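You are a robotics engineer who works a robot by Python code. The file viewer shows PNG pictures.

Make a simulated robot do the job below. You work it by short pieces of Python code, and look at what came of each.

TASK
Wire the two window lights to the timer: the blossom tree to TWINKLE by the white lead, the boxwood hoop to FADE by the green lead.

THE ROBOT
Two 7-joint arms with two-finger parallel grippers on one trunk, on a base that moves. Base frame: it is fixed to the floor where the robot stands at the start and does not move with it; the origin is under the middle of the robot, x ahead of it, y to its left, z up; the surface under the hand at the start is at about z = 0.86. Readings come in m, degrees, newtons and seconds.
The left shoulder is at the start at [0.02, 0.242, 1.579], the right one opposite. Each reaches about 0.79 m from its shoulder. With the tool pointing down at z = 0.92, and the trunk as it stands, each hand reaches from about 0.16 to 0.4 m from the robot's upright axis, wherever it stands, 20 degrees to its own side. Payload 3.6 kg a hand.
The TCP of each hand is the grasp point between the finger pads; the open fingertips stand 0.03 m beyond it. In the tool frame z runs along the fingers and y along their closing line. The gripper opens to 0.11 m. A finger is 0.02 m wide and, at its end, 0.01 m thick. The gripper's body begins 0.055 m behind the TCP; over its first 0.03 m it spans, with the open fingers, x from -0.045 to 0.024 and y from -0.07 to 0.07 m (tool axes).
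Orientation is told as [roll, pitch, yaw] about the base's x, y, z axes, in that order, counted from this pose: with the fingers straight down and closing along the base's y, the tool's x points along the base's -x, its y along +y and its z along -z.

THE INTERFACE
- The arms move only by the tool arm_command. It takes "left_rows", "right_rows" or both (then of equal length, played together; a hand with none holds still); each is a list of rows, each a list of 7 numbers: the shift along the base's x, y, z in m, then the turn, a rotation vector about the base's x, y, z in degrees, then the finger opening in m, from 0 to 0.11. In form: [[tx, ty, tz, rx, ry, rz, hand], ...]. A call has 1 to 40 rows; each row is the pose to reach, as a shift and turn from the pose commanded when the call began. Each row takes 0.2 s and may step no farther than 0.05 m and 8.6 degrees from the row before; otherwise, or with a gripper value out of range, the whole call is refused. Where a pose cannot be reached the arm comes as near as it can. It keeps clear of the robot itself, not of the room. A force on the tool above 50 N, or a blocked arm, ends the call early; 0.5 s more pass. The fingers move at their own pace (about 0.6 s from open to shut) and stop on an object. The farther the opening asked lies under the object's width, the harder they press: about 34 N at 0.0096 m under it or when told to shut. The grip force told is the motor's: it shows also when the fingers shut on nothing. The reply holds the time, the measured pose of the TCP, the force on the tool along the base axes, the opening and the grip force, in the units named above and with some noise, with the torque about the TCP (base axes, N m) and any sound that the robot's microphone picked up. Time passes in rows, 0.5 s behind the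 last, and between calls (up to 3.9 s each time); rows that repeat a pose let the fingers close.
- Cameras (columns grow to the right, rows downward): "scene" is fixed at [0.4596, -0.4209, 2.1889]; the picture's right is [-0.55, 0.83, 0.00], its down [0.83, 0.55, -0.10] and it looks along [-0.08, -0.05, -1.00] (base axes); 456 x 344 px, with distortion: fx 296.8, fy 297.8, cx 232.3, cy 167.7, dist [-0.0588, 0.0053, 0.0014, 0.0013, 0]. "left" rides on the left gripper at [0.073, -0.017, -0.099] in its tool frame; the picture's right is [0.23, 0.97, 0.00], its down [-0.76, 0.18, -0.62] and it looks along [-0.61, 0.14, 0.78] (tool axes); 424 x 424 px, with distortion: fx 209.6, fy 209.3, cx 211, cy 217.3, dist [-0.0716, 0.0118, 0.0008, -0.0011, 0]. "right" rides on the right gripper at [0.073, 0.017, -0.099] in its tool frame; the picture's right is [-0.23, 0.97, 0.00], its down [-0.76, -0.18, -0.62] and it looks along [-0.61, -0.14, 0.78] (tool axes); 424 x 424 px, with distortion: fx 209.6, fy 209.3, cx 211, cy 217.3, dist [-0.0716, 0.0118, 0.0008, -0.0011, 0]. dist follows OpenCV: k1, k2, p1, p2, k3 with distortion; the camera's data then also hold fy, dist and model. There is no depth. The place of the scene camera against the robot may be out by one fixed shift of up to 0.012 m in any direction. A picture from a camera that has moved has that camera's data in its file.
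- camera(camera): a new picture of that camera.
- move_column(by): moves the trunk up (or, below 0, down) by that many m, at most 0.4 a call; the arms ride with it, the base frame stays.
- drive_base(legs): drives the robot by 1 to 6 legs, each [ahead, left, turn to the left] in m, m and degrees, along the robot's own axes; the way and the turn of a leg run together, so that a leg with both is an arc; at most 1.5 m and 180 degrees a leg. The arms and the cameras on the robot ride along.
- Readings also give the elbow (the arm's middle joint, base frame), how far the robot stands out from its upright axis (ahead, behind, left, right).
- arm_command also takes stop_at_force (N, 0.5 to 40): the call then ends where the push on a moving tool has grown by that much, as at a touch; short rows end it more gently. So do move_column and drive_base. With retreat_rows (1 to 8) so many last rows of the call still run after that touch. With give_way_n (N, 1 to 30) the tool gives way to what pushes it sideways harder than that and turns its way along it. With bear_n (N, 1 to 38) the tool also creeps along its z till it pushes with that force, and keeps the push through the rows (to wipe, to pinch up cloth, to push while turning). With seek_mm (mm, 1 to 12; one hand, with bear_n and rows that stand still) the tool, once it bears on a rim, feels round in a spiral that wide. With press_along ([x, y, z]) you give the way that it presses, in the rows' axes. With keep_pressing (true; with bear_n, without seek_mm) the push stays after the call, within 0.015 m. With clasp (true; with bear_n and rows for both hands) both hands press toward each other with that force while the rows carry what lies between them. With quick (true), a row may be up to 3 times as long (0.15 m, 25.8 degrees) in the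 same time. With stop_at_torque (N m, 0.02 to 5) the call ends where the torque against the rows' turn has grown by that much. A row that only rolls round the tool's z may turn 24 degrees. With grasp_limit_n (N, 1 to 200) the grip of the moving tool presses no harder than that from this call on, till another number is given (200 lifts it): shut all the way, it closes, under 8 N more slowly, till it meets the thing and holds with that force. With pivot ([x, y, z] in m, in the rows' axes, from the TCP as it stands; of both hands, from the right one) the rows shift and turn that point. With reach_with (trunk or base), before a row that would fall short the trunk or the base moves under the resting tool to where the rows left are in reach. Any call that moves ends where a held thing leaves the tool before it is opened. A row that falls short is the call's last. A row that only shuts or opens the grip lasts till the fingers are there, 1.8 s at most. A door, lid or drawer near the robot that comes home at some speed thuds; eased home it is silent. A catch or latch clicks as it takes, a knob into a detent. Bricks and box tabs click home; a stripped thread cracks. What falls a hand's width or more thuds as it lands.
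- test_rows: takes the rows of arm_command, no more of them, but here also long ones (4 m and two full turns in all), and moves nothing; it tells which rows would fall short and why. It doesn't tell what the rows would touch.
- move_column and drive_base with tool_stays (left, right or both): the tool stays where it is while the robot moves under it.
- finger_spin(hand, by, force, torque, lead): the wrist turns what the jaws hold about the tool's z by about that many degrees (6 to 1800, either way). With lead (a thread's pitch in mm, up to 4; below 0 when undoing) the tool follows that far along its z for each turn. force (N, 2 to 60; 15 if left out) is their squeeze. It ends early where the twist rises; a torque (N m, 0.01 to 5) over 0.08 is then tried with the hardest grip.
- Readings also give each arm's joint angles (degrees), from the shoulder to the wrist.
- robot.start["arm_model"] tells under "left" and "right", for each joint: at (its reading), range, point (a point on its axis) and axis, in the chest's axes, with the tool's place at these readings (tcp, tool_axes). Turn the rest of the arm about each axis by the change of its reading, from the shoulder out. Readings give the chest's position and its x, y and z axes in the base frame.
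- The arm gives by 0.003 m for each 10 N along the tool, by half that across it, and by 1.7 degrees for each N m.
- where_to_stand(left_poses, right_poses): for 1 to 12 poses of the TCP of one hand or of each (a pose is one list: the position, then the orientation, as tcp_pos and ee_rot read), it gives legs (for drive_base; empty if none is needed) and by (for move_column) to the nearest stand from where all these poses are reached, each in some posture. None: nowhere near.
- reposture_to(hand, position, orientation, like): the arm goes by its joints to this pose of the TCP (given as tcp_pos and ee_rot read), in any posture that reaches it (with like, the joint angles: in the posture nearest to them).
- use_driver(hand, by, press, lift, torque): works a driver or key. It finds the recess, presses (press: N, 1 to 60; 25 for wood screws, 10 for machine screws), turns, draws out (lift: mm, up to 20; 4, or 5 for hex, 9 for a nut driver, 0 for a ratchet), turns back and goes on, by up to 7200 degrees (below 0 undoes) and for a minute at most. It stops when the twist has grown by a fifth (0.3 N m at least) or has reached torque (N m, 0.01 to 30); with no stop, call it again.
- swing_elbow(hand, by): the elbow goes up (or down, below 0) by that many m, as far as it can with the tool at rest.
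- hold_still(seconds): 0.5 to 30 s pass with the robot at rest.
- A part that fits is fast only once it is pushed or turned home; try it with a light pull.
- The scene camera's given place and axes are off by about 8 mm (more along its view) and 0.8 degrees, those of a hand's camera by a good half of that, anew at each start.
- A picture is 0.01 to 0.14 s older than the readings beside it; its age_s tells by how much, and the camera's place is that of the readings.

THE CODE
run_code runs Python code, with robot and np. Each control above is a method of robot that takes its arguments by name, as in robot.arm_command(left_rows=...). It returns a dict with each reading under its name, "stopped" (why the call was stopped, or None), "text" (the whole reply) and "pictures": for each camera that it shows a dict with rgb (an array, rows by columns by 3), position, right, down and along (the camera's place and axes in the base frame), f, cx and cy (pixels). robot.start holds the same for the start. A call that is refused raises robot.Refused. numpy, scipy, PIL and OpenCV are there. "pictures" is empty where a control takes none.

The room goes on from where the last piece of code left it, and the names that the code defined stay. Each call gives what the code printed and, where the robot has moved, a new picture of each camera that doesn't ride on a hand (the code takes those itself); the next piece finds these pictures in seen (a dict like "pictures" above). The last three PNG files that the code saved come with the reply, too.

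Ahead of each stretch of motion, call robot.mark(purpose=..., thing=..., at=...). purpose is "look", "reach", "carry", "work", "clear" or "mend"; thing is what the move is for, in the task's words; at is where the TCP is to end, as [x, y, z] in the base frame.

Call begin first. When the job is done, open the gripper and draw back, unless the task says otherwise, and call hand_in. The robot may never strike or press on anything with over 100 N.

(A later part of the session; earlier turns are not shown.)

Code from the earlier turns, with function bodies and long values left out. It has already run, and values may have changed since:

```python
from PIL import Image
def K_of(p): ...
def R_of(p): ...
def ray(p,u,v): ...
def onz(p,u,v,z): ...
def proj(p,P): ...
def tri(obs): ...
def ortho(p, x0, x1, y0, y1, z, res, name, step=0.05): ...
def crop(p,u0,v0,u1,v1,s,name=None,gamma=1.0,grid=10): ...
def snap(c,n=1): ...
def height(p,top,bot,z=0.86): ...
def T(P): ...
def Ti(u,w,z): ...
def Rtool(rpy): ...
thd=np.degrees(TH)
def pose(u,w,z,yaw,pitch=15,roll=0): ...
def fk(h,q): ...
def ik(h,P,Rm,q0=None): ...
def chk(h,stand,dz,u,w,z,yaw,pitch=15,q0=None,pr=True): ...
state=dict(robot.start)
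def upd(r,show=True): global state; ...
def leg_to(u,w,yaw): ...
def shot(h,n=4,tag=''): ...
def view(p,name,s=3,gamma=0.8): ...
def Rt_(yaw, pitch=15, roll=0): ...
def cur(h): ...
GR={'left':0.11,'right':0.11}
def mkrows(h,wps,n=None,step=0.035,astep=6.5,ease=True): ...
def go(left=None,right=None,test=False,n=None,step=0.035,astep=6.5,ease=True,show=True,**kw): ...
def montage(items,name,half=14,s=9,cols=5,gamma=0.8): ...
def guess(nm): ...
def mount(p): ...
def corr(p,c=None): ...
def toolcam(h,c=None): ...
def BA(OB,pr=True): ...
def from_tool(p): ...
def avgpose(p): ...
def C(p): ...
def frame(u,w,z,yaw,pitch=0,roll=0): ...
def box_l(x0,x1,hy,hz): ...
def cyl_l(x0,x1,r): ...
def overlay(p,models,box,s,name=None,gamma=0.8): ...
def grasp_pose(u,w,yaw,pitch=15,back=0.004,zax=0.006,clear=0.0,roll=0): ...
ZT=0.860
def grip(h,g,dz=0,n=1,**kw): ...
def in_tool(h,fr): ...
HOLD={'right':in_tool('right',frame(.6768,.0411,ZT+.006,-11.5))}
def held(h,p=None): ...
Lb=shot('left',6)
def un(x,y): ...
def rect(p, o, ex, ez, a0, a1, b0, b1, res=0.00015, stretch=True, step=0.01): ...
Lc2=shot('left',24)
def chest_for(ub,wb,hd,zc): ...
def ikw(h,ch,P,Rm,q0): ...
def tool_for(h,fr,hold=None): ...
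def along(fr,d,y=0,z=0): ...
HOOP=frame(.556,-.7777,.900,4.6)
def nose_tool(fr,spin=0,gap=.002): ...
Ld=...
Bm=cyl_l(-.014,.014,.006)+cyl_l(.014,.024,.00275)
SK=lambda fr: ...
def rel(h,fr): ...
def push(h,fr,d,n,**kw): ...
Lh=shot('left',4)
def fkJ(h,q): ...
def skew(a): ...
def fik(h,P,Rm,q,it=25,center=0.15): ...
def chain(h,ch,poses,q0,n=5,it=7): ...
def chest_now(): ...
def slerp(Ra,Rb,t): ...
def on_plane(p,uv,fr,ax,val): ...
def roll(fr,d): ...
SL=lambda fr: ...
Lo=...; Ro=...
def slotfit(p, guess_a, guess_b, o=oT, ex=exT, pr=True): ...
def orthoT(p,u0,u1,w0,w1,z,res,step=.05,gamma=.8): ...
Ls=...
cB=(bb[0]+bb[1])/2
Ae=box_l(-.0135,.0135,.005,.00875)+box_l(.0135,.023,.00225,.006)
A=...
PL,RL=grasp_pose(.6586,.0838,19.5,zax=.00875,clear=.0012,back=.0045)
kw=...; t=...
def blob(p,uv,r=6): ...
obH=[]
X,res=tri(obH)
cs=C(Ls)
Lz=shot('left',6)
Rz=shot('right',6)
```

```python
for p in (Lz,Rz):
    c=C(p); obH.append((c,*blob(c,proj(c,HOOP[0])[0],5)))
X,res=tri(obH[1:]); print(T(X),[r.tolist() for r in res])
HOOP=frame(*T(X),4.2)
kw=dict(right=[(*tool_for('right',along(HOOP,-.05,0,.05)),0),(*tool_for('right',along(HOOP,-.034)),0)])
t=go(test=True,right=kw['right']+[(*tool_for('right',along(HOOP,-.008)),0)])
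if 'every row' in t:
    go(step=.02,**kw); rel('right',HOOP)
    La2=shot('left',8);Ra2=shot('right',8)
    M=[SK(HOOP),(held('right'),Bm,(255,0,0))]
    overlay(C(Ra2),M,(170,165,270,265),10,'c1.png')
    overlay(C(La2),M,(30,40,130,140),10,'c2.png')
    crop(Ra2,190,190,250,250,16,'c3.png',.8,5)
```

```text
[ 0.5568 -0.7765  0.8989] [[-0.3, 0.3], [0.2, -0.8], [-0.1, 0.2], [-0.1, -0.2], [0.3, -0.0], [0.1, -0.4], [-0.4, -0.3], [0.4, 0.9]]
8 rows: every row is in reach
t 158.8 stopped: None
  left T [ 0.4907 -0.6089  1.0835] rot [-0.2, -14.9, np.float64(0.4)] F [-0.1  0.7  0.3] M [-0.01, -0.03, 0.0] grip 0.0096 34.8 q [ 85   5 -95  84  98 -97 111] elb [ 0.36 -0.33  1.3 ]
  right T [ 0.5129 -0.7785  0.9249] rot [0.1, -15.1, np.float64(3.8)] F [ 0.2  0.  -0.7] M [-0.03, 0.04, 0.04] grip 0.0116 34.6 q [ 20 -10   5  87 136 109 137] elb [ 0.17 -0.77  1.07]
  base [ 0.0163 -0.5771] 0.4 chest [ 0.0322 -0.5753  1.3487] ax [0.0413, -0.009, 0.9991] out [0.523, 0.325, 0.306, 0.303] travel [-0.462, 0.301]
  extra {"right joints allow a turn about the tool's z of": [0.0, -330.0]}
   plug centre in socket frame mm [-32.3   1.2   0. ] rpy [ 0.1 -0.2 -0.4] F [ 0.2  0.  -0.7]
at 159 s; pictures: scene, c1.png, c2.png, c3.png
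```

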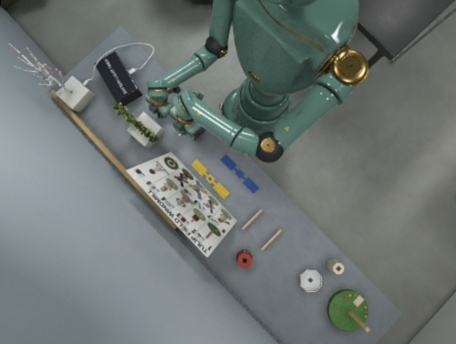

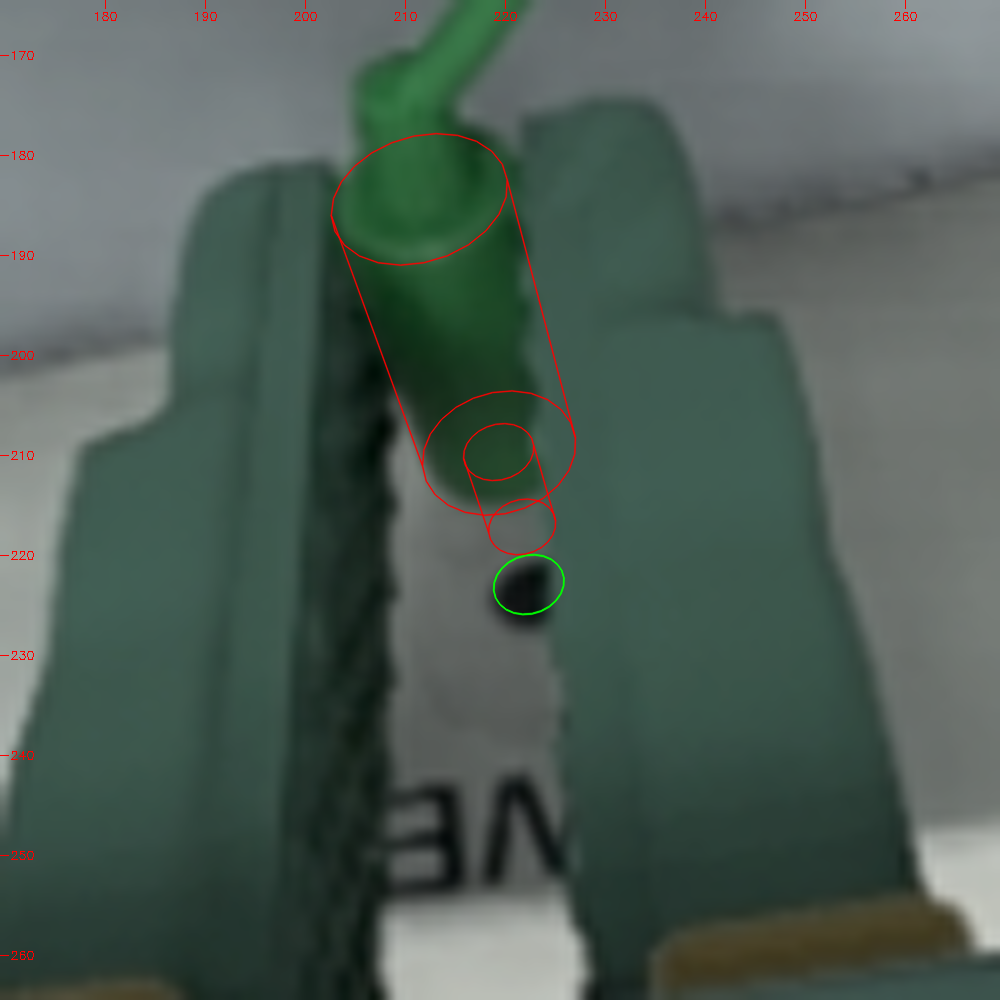

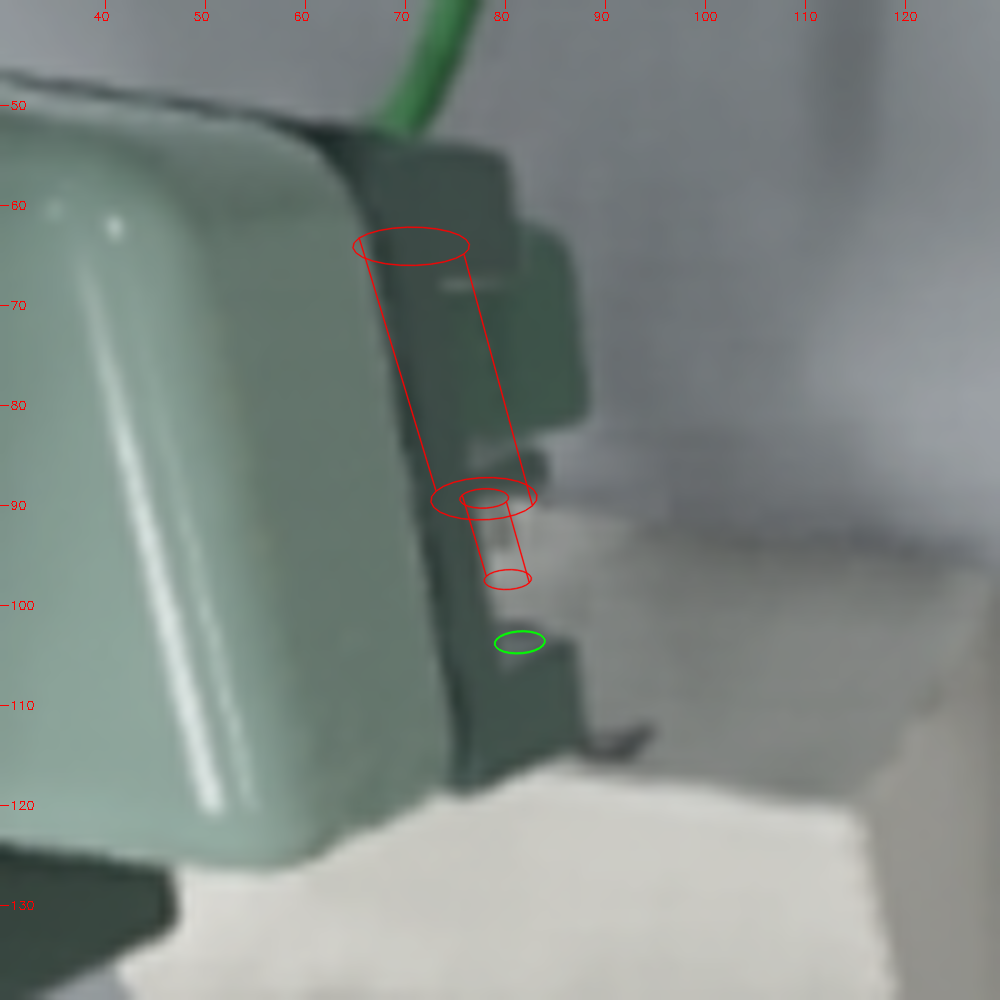

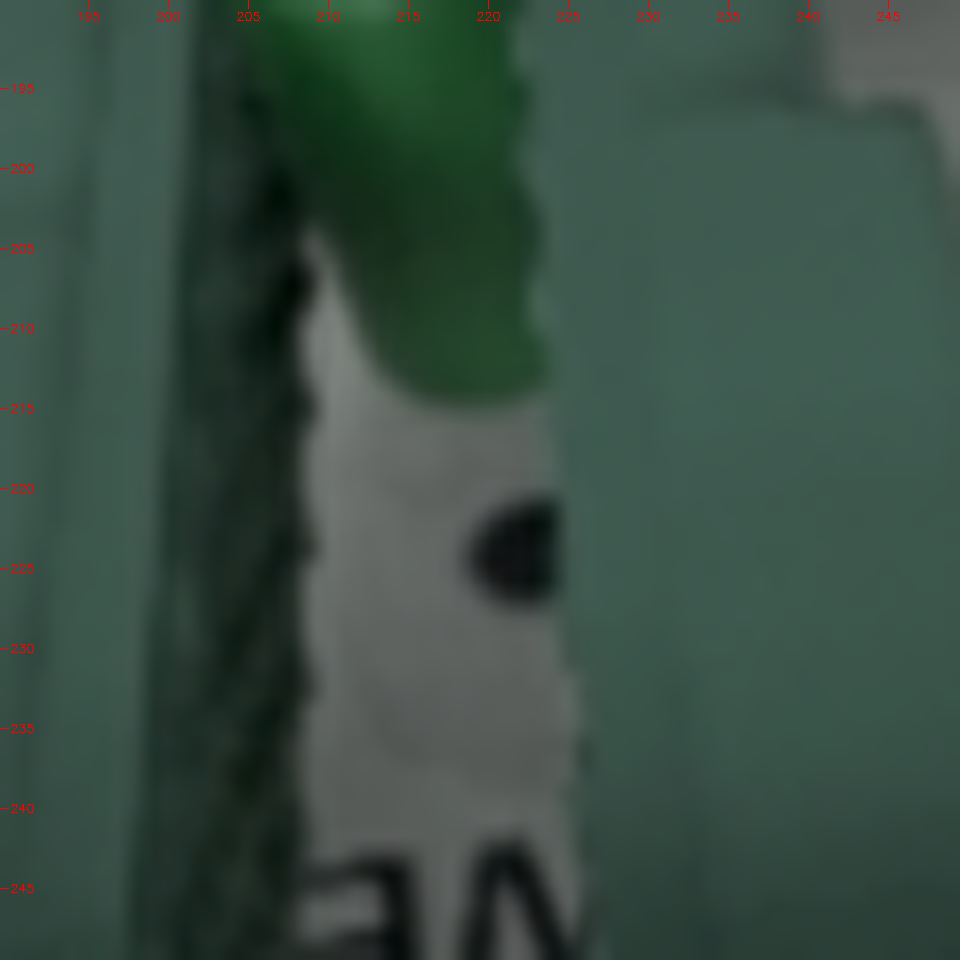

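```python
robot.mark(purpose='work',thing='green lead into the boxwood hoop',at=list(map(float,tool_for('right',along(HOOP,-.014))[0])))
r=go(right=[(*tool_for('right',along(HOOP,-.027,-.0002,.0003)),0),(*tool_for('right',along(HOOP,-.011,-.0002,.0003)),0)],step=.002,ease=False,stop_at_force=4); rel('right',HOOP)
Ra3=shot('right',8);La3=shot('left',8)
M=[SK(HOOP),(held('right'),Bm,(255,0,0))]
overlay(C(Ra3),M,(170,165,270,265),10,'c1.png');overlay(C(La3),M,(30,40,130,140),10,'c2.png')
```

```text
t 161.1 stopped: stopped in row 9 (right hand): the force on the tool changed by as much as was asked; the commanded pose now lies on the row's line, as far along as the tool got
  left T [ 0.4907 -0.6087  1.0835] rot [-0.2, -14.9, np.float64(0.4)] F [-0.2  0.6 -0.5] M [0.0, -0.02, -0.02] grip 0.0096 34.1 q [ 85   5 -95  84  98 -97 111] elb [ 0.36 -0.33  1.3 ]
  right T [ 0.5254 -0.7794  0.9251] rot [-0.2, -14.8, np.float64(4.4)] F [0.5 2.2 0.1] M [0.03, -0.05, 0.05] grip 0.0116 34.2 q [ 24 -10   6  83 137 108 137] elb [ 0.19 -0.77  1.07]
  base [ 0.0163 -0.5771] 0.4 chest [ 0.032  -0.5752  1.3487] ax [0.0411, -0.0089, 0.9991] out [0.538, 0.325, 0.306, 0.303] travel [-0.462, 0.301]
  extra {"right joints allow a turn about the tool's z of": [0.0, -330.0], 'stopped in row 9 (right hand)': "the force on the tool changed by as much as was asked; the commanded pose now lies on the row's line, as far along as the tool got"}
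   plug centre in socket frame mm [-20.   -0.7   0.2] rpy [-0.2  0.1  0.1] F [0.7 2.1 0.1]
at 161 s; pictures: scene, c1.png, c2.png
```

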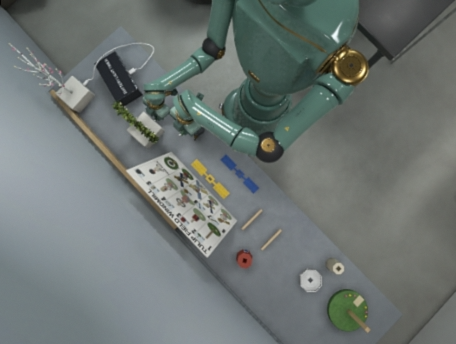

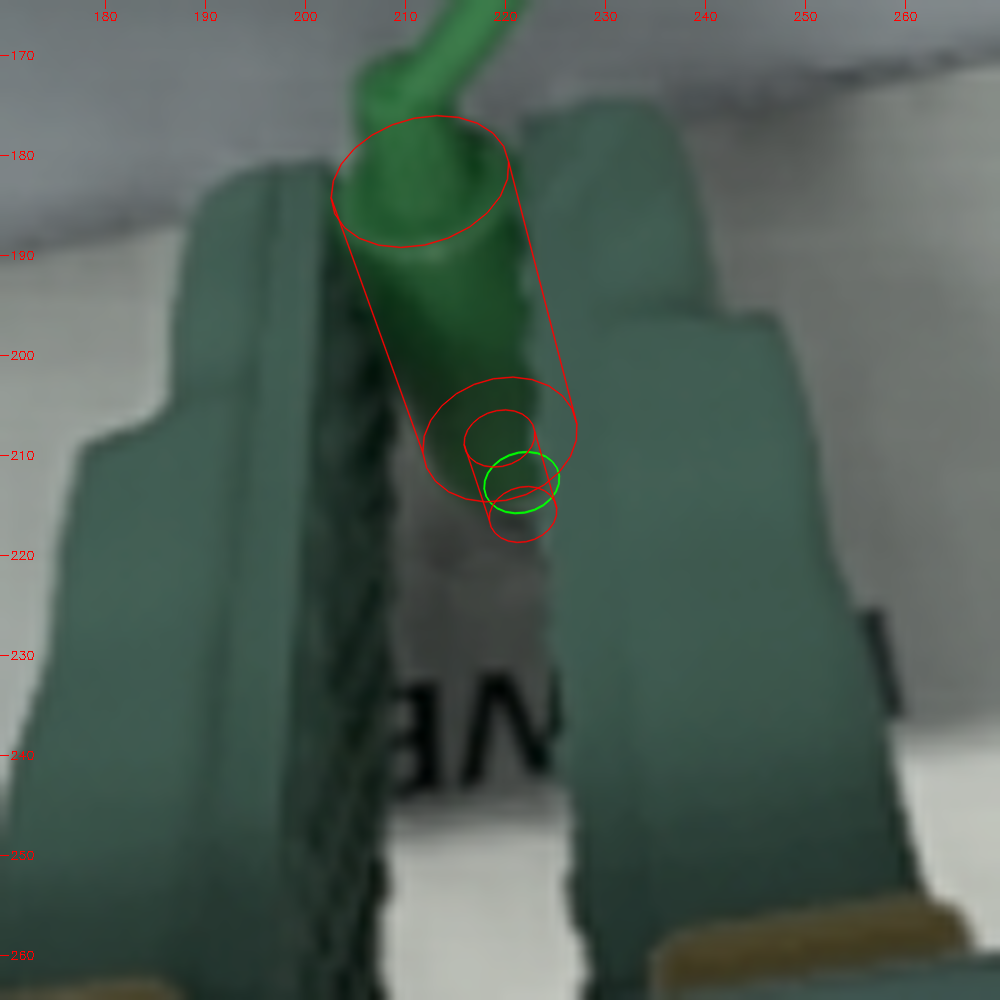

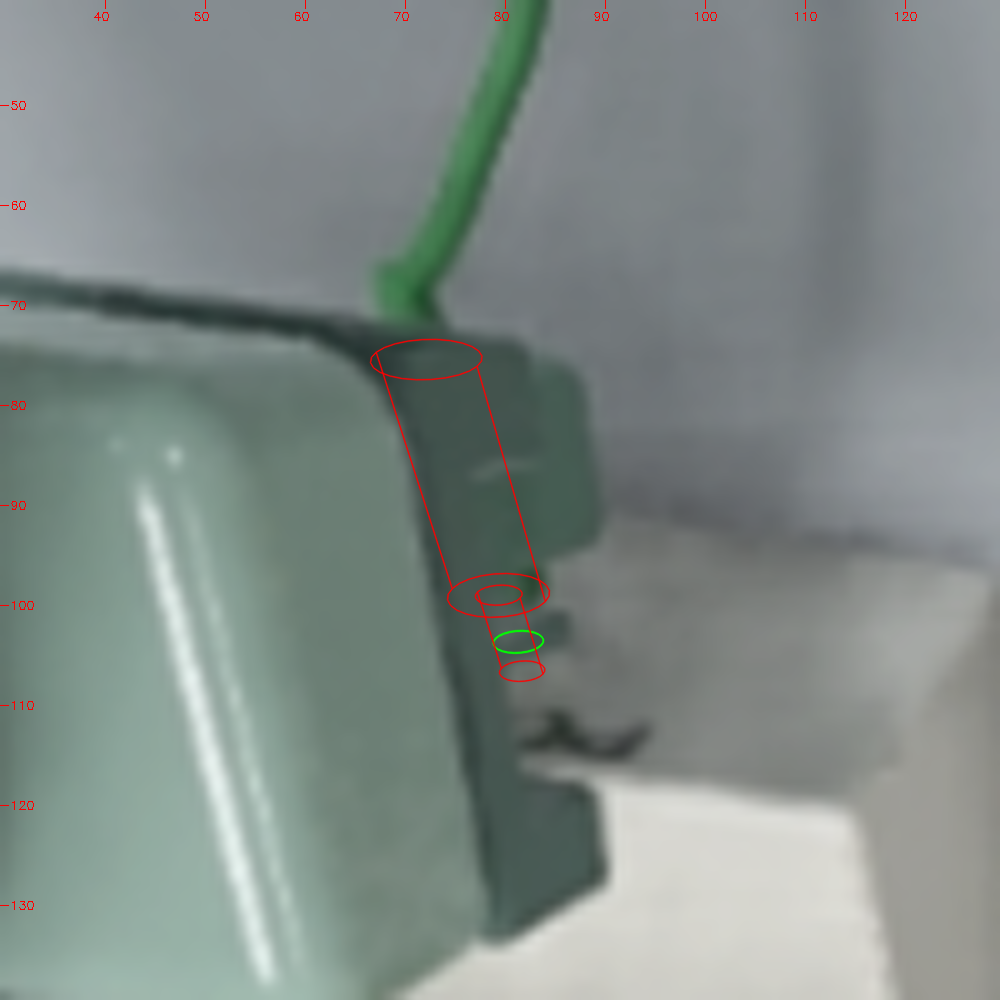

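```python
r=push('right',HOOP,.0105,8,stop_at_force=16)
Ra4=shot('right',8);La4=shot('left',8)
M=[SK(HOOP),(held('right'),Bm,(255,0,0))]
overlay(C(Ra4),M,(170,165,270,265),10,'c1.png');overlay(C(La4),M,(30,40,130,140),10,'c2.png')
```

```text
t 163.0 stopped: None
  left T [ 0.4902 -0.6087  1.0847] rot [-0.2, -15.0, np.float64(0.4)] F [ 0.  -0.2 -0.2] M [0.0, 0.01, 0.0] grip 0.0096 33.8 q [ 85   5 -95  84  98 -97 111] elb [ 0.36 -0.33  1.3 ]
  right T [ 0.532  -0.7793  0.925 ] rot [-0.2, -14.3, np.float64(4.4)] F [-10.5   0.4   2.3] M [0.05, 0.13, 0.07] grip 0.0116 33.3 q [ 25 -10   6  80 136 107 138] elb [ 0.2  -0.77  1.08]
  base [ 0.0162 -0.5772] 0.4 chest [ 0.03   -0.5749  1.3477] ax [0.0397, -0.0086, 0.9992] out [0.545, 0.325, 0.306, 0.303] travel [-0.462, 0.301]
  extra {"right joints allow a turn about the tool's z of": [10.0, -330.0], 'heard': 'snap'}
   plug centre in socket frame mm [-13.6  -1.   -0. ] rpy [-0.2  0.6  0.1] F [-10.5   1.2   2.3]
at 163 s; pictures: scene, c1.png, c2.png
```

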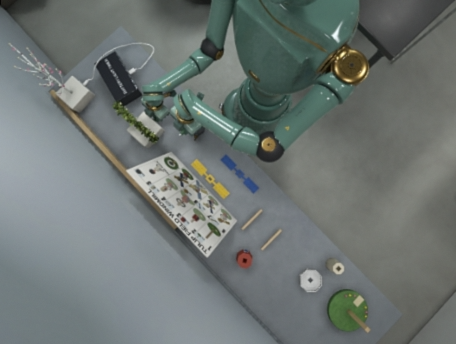

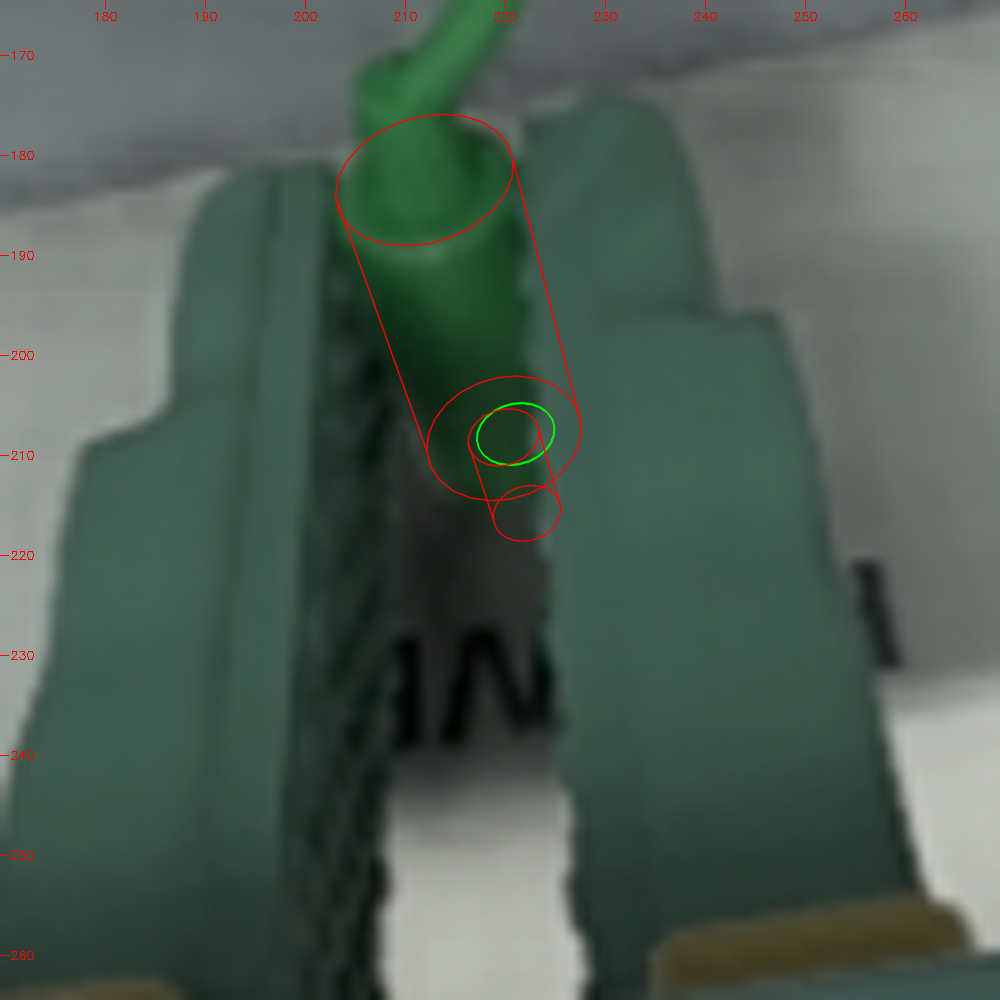

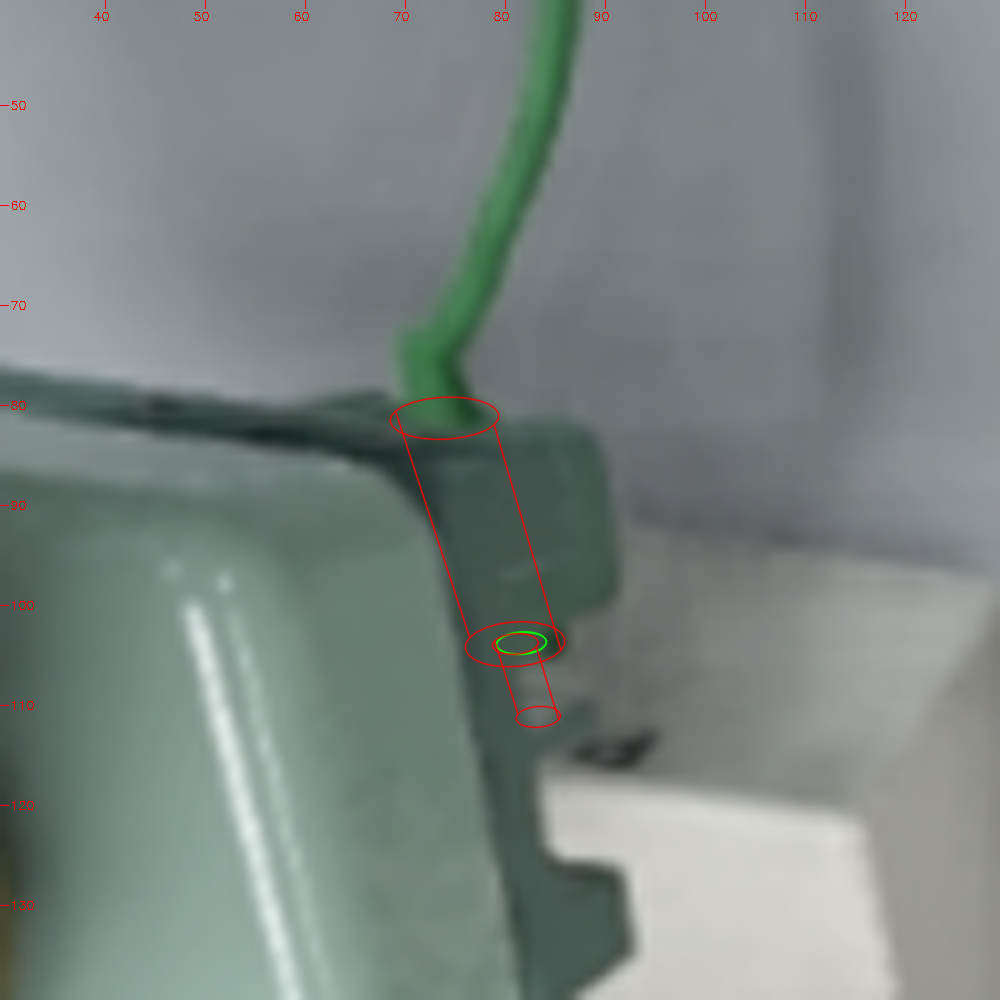

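```python
a=HOOP[1][:,0]
rows=[list(map(float,-a*d))+[0,0,0,0] for d in (.0016,.0033,.0048,.0048,.0048,.0048)]
r=upd(robot.arm_command(right_rows=rows)); rel('right',HOOP); print(HOOP[1].T@np.array(r['right_mean force']))
```

```text
t 164.3 stopped: None
  left T [ 0.4912 -0.6094  1.0826] rot [-0.2, -14.9, np.float64(0.4)] F [-0.6 -0.  -0.6] M [-0.01, 0.0, 0.01] grip 0.0096 33.8 q [ 85   5 -95  84  98 -97 111] elb [ 0.36 -0.33  1.3 ]
  right T [ 0.5318 -0.7794  0.9247] rot [-0.1, -14.9, np.float64(4.6)] F [3.  3.4 1.2] M [0.07, -0.12, 0.06] grip 0.0116 34.2 q [ 25 -10   6  82 137 107 137] elb [ 0.2  -0.77  1.08]
  base [ 0.0163 -0.5771] 0.4 chest [ 0.0324 -0.5744  1.3492] ax [0.0417, -0.0088, 0.9991] out [0.544, 0.325, 0.307, 0.303] travel [-0.462, 0.301]
  extra {'left_mean force': [-0.14, 0.15, -0.3], 'right_mean force': [1.93, 1.69, 1.0], "right joints allow a turn about the tool's z of": [10.0, -330.0]}
   plug centre in socket frame mm [-13.6  -1.1  -0.2] rpy [-0.1 -0.   0.4] F [3.3 3.2 1.2]
[1.66281968 1.95346633 1.        ]
at 164 s; pictures: scene
```

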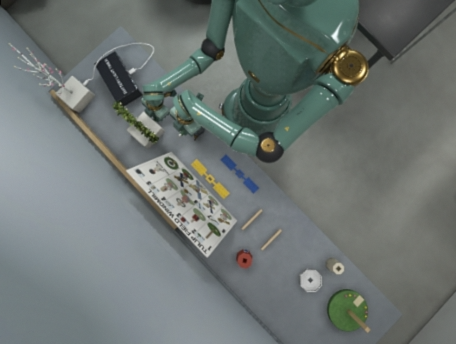

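```python
Pc,Rc_=cur('right')
wpR=[(Pc+Ti(-.02,0,.05),Rc_,.03),(Ti(.47,-.80,1.04),Rt_(15,15,10),.03),(Ti(.45,-.80,1.07),Rt_(30,20,15),.03)]
GR['right']=.03; t=go(test=True,right=wpR); GR['right']=0
if 'every row' in t:
    robot.mark(purpose='clear',thing='green lead, round plug',at=list(map(float,wpR[-1][0])))
    upd(robot.arm_command(right_rows=[list(map(float,a*.001))+[0,0,0,.028]]*2),False); GR['right']=.028
    go(right=wpR,show=False)
    robot.mark(purpose='carry',thing='green lead, flat plug to the timer',at=list(map(float,Ti(.5,-1.08,1.24))))
    upd(robot.move_column(by=0.15))
    La5=shot('left',2);Ra5=shot('right',2);Sa5=shot('scene',4)
    crop(La5,0,0,424,300,3,'c1.png',0.8,20);crop(Ra5,0,0,424,300,3,'c2.png',0.8,20);crop(Sa5,90,20,250,170,7,'c3.png',.7)
```

```text
9 rows: every row is in reach
t 170.2 stopped: None
  left T [ 0.4909 -0.6086  1.2341] rot [-0.1, -14.9, np.float64(0.4)] F [0.5 0.7 0. ] M [0.0, 0.04, 0.02] grip 0.0096 34.4 q [ 83   4 -95  81  98 -96 108] elb [ 0.35 -0.34  1.45]
  right T [ 0.4509 -0.8006  1.2212] rot [15.9, -19.0, np.float64(24.6)] F [0.2 0.3 0.1] M [-0.03, 0.02, -0.01] grip 0.0295 0.2 q [ 22  10   3 109 141 164  94] elb [ 0.18 -0.87  1.22]
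  base [ 0.0163 -0.5771] 0.4 chest [ 0.0188 -0.5756  1.4963] ax [0.0064, -0.0016, 1.0] out [0.503, 0.325, 0.305, 0.351] travel [-0.612, 0.151]
at 170 s; pictures: scene, c1.png, c2.png, c3.png
```

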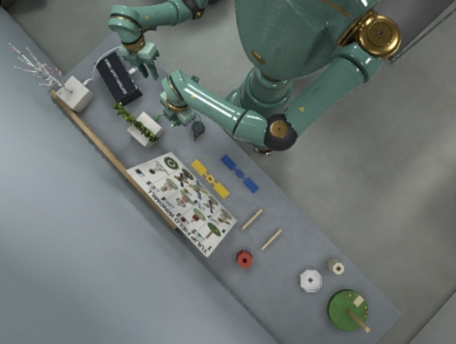

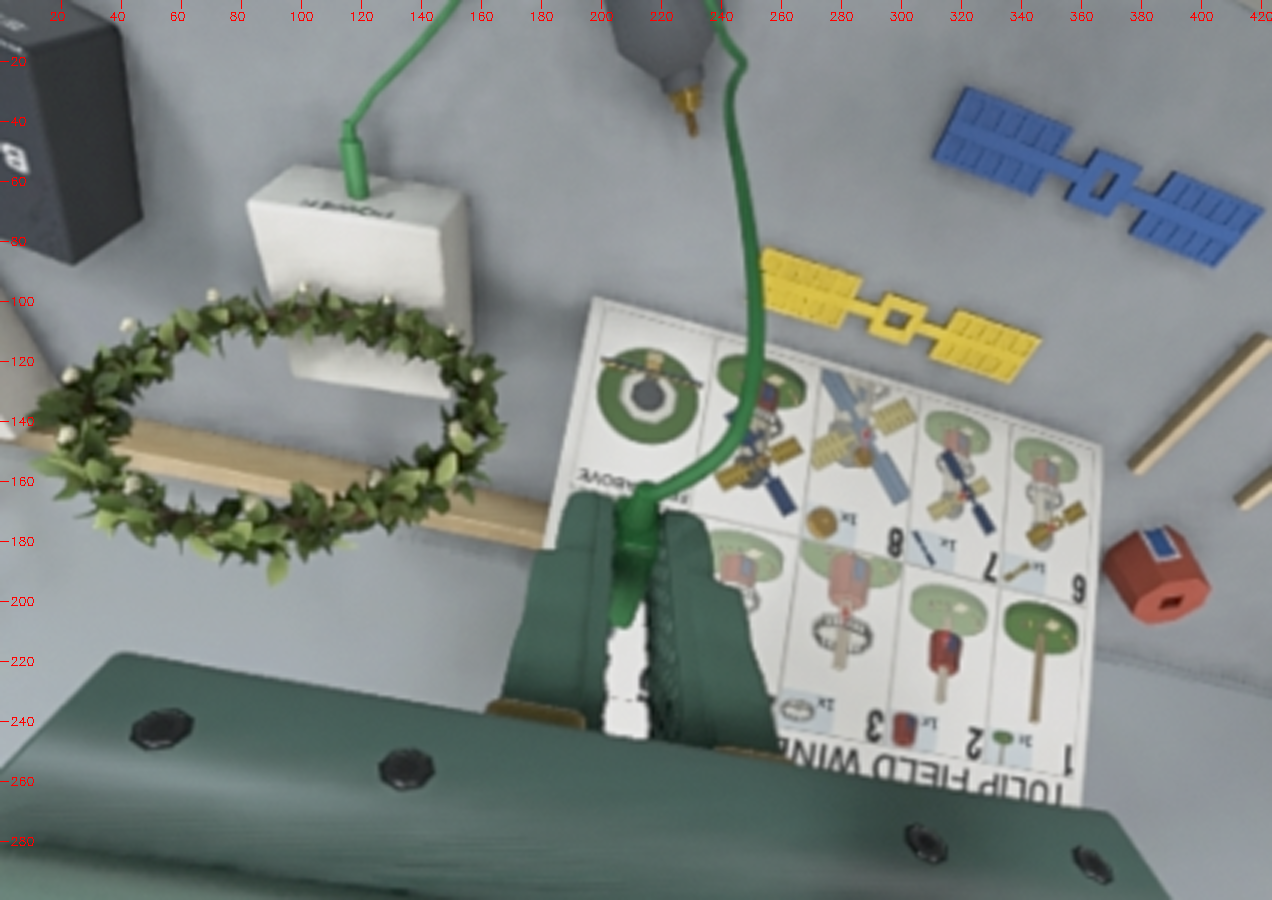

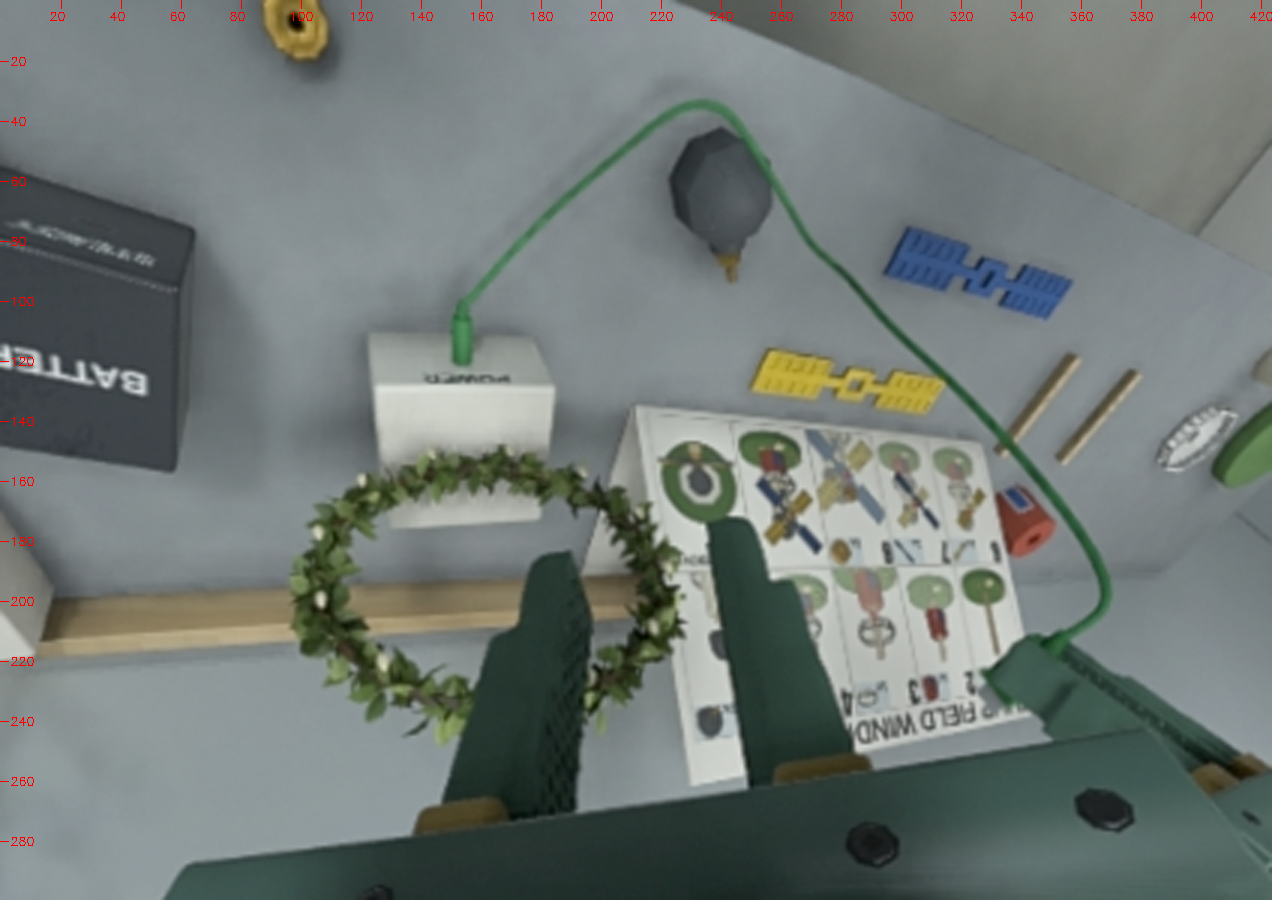

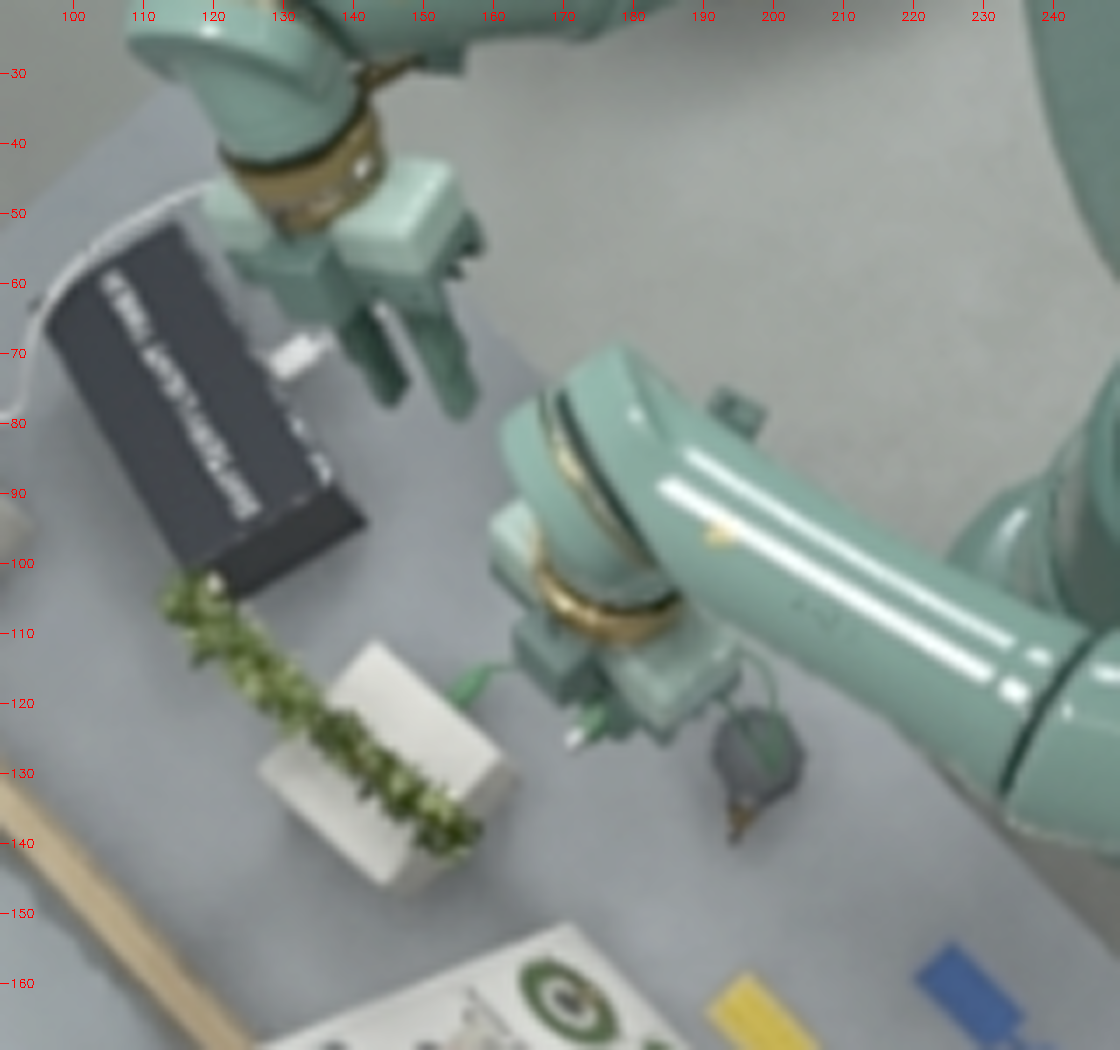

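```python
upd(robot.drive_base(legs=[leg_to(.05,-1.035,0)]))
La6=shot('left',2);Ra6=shot('right',2);Sa6=shot('scene',4)
crop(La6,0,0,424,300,3,'c1.png',0.8,20);crop(Ra6,0,0,424,300,3,'c2.png',0.8,20);crop(Sa6,90,20,250,170,7,'c3.png',.7)
```

```text
t 174.4 stopped: None
  left T [ 0.5228 -1.0752  1.2334] rot [-0.2, -15.1, np.float64(0.1)] F [1.  0.5 0.2] M [-0.05, -0.02, 0.01] grip 0.0096 33.9 q [ 83   4 -95  81  98 -96 108] elb [ 0.38 -0.8   1.46]
  right T [ 0.4818 -1.2658  1.221 ] rot [15.7, -19.1, np.float64(24.3)] F [-0.5 -0.5  0.2] M [-0.03, 0.0, -0.01] grip 0.0295 0.1 q [ 23  10   3 109 142 164  94] elb [ 0.21 -1.34  1.22]
  base [ 0.0458 -1.0385] -0.0 chest [ 0.0531 -1.0383  1.4974] ax [0.0065, -0.0008, 1.0] out [0.503, 0.326, 0.306, 0.35] travel [-0.61, 0.153]
at 174 s; pictures: scene, c1.png, c2.png, c3.png
```

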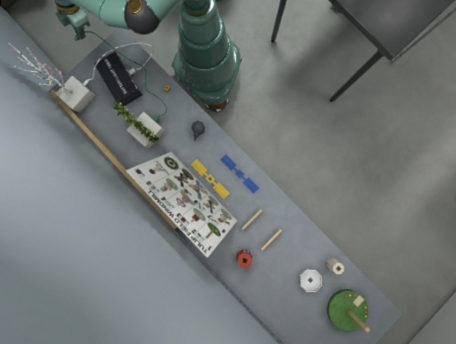

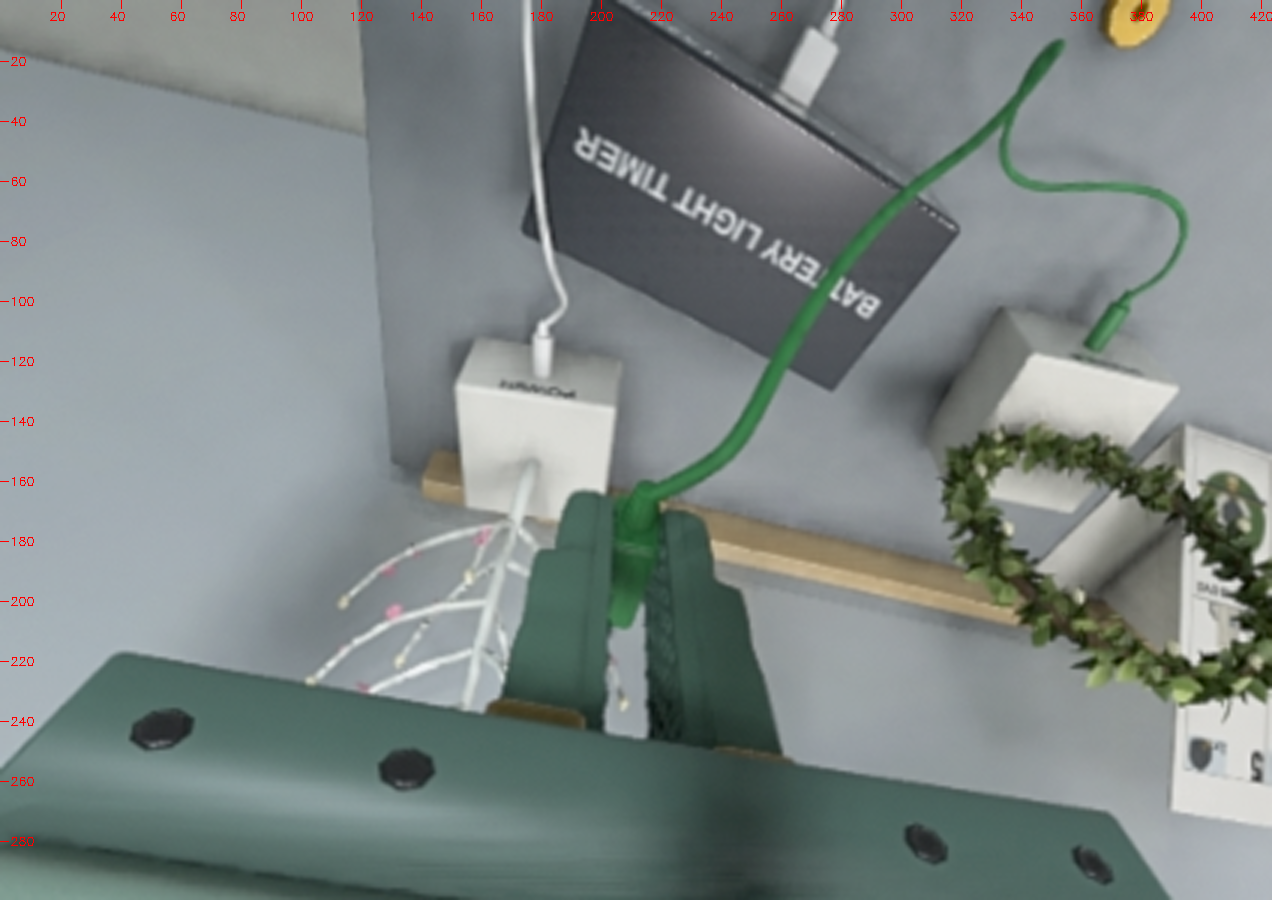

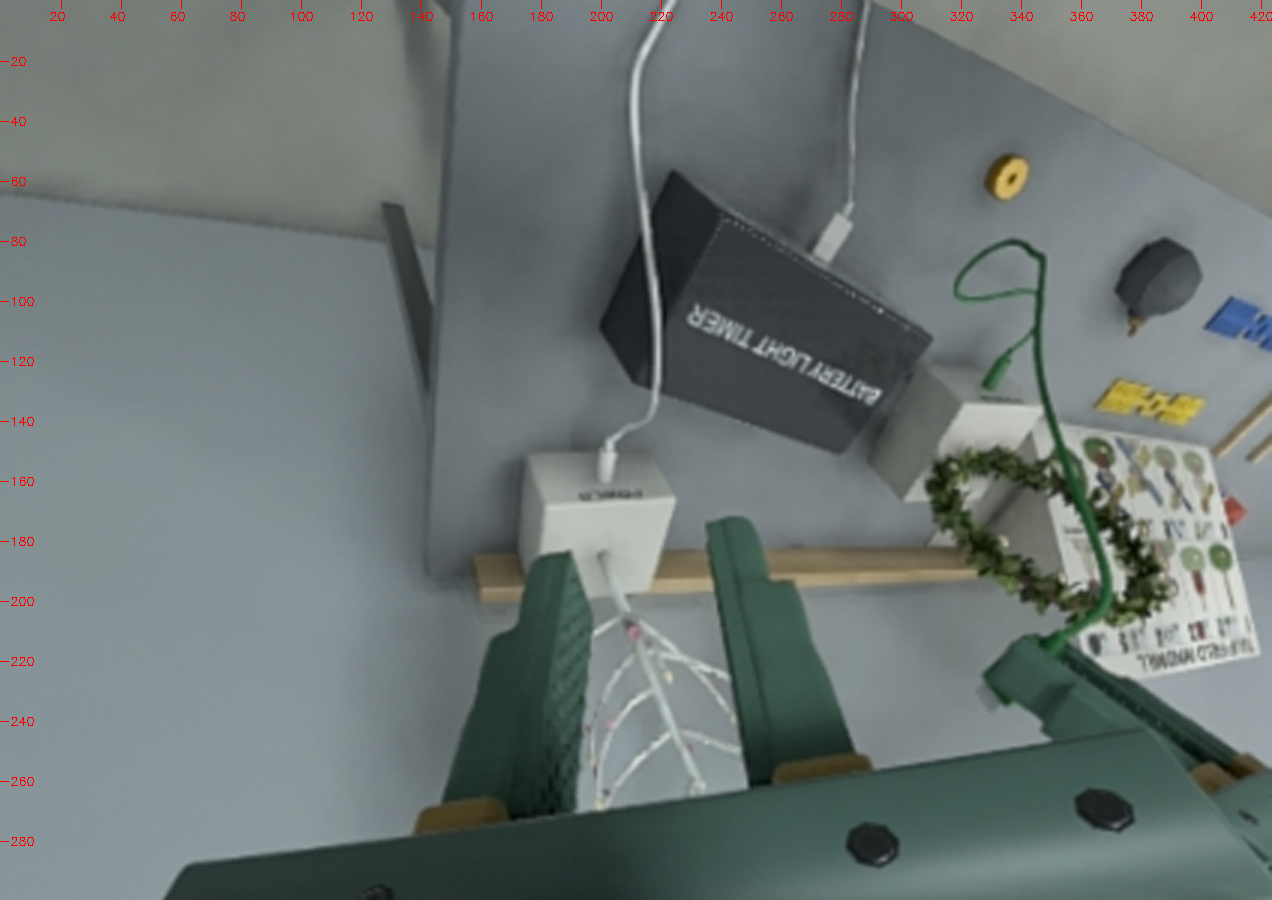

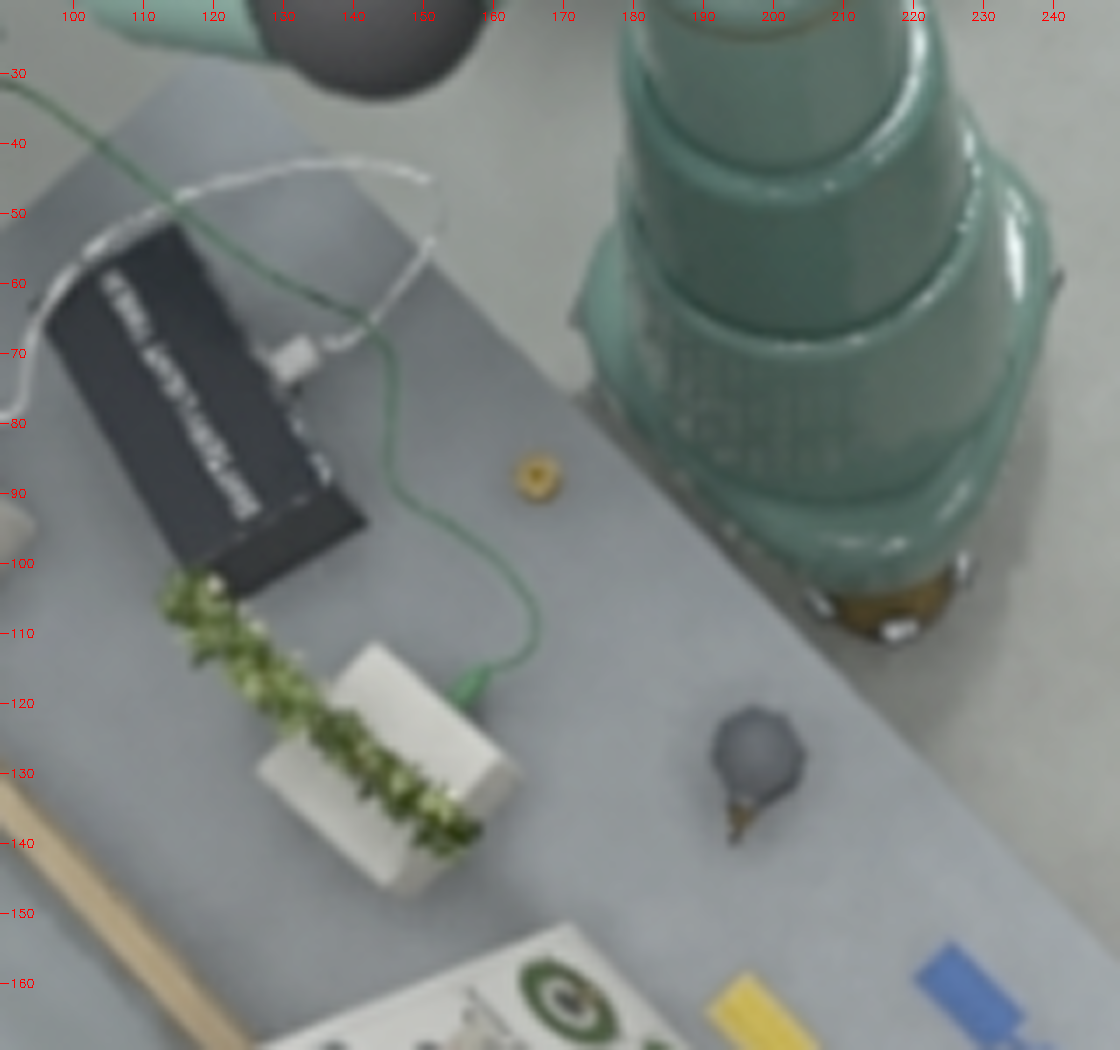

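```python
HF=frame(.44,-1.05,1.21,-94,52)
PLh,RLh=tool_for('left',HF); Pn,Rn=nose_tool(HF,180,.035)
ch=chest_now(); Pc,Rc_=cur('right')
wpR=[(Ti(.45,-1.19,1.26),slerp(Rc_,Rn,.6),.03),(Pn,Rn,.024)]
for o in chain('right',ch,[w[:2] for w in wpR]+[nose_tool(HF,180),nose_tool(HF,90)],state['right_joint angles']): print(o)
print(chain('left',ch,[(PLh,RLh)],state['left_joint angles']))
kw=dict(left=[(PLh,RLh,0)],right=wpR); t=go(test=True,**kw)
go(test=True,left=[(PLh,RLh,0)],right=wpR+[(*nose_tool(HF,180),.02),(*nose_tool(HF,135),.02),(*nose_tool(HF,90),.02)],astep=8)
```

```text
(0.0, 3, [22, 9, -4, 117, 158, 161, 80], [0.22, -1.33, 1.22])
(0.0, 5, [24, 0, -12, 115, 158, 159, 67], [0.22, -1.27, 1.22])
(0.0, 10, [21, -6, -12, 113, 154, 154, 65], [0.21, -1.24, 1.22])
(0.0, 2, [20, -10, -9, 113, 143, 162, 144], [0.2, -1.22, 1.22])
[(0.0, 32, [51, 39, -75, 98, 132, -46, -59], [0.28, -0.62, 1.34])]
21 rows: every row is in reach
25 rows: every row is in reach
at 174 s; pictures: scene
```

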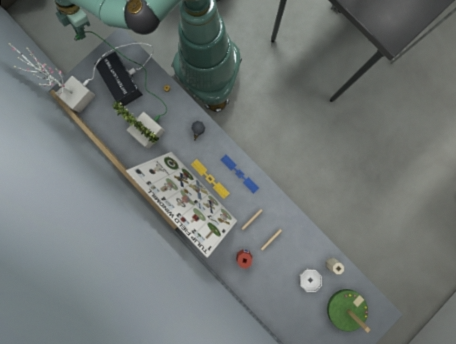

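```python
robot.mark(purpose='reach',thing='green lead, flat plug, to turn it a quarter in the grip',at=list(map(float,nose_tool(HF,180)[0])))
go(**kw)
La7=shot('left',4);Ra7=shot('right',12)
hf=held('left')
Image.fromarray(np.hstack([overlay(C(Ra7),[(hf,Ae,(255,0,0))],(190,140,240,195),16),crop(Ra7,190,140,240,195,16,None,.8,5)])).save('c1.png')
crop(Ra7,0,0,424,300,3,'c2.png',0.8,20)
```

```text
t 180.0 stopped: None
  left T [ 0.4425 -1.0239  1.2166] rot [0.3, -67.4, np.float64(-94.2)] F [-0.  -0.8  0. ] M [0.01, -0.02, 0.05] grip 0.0096 34.2 q [ 51  39 -75  98 132 -45 -60] elb [ 0.28 -0.62  1.34]
  right T [ 0.4356 -1.1005  1.2705] rot [0.2, -38.0, np.float64(85.9)] F [-0.1 -0.4 -0.4] M [0.02, -0.01, 0.0] grip 0.0237 0.0 q [ 25   1 -13 116 160 158  69] elb [ 0.23 -1.28  1.22]
  base [ 0.0458 -1.0382] -0.0 chest [ 0.0529 -1.0387  1.4973] ax [0.0062, -0.0013, 1.0] out [0.463, 0.326, 0.488, 0.296] travel [-0.61, 0.153]
  extra {"left joints allow a turn about the tool's z of": [130.0, -260.0], "right joints allow a turn about the tool's z of": [110.0, -240.0]}
at 180 s; pictures: scene, c1.png, c2.png
```

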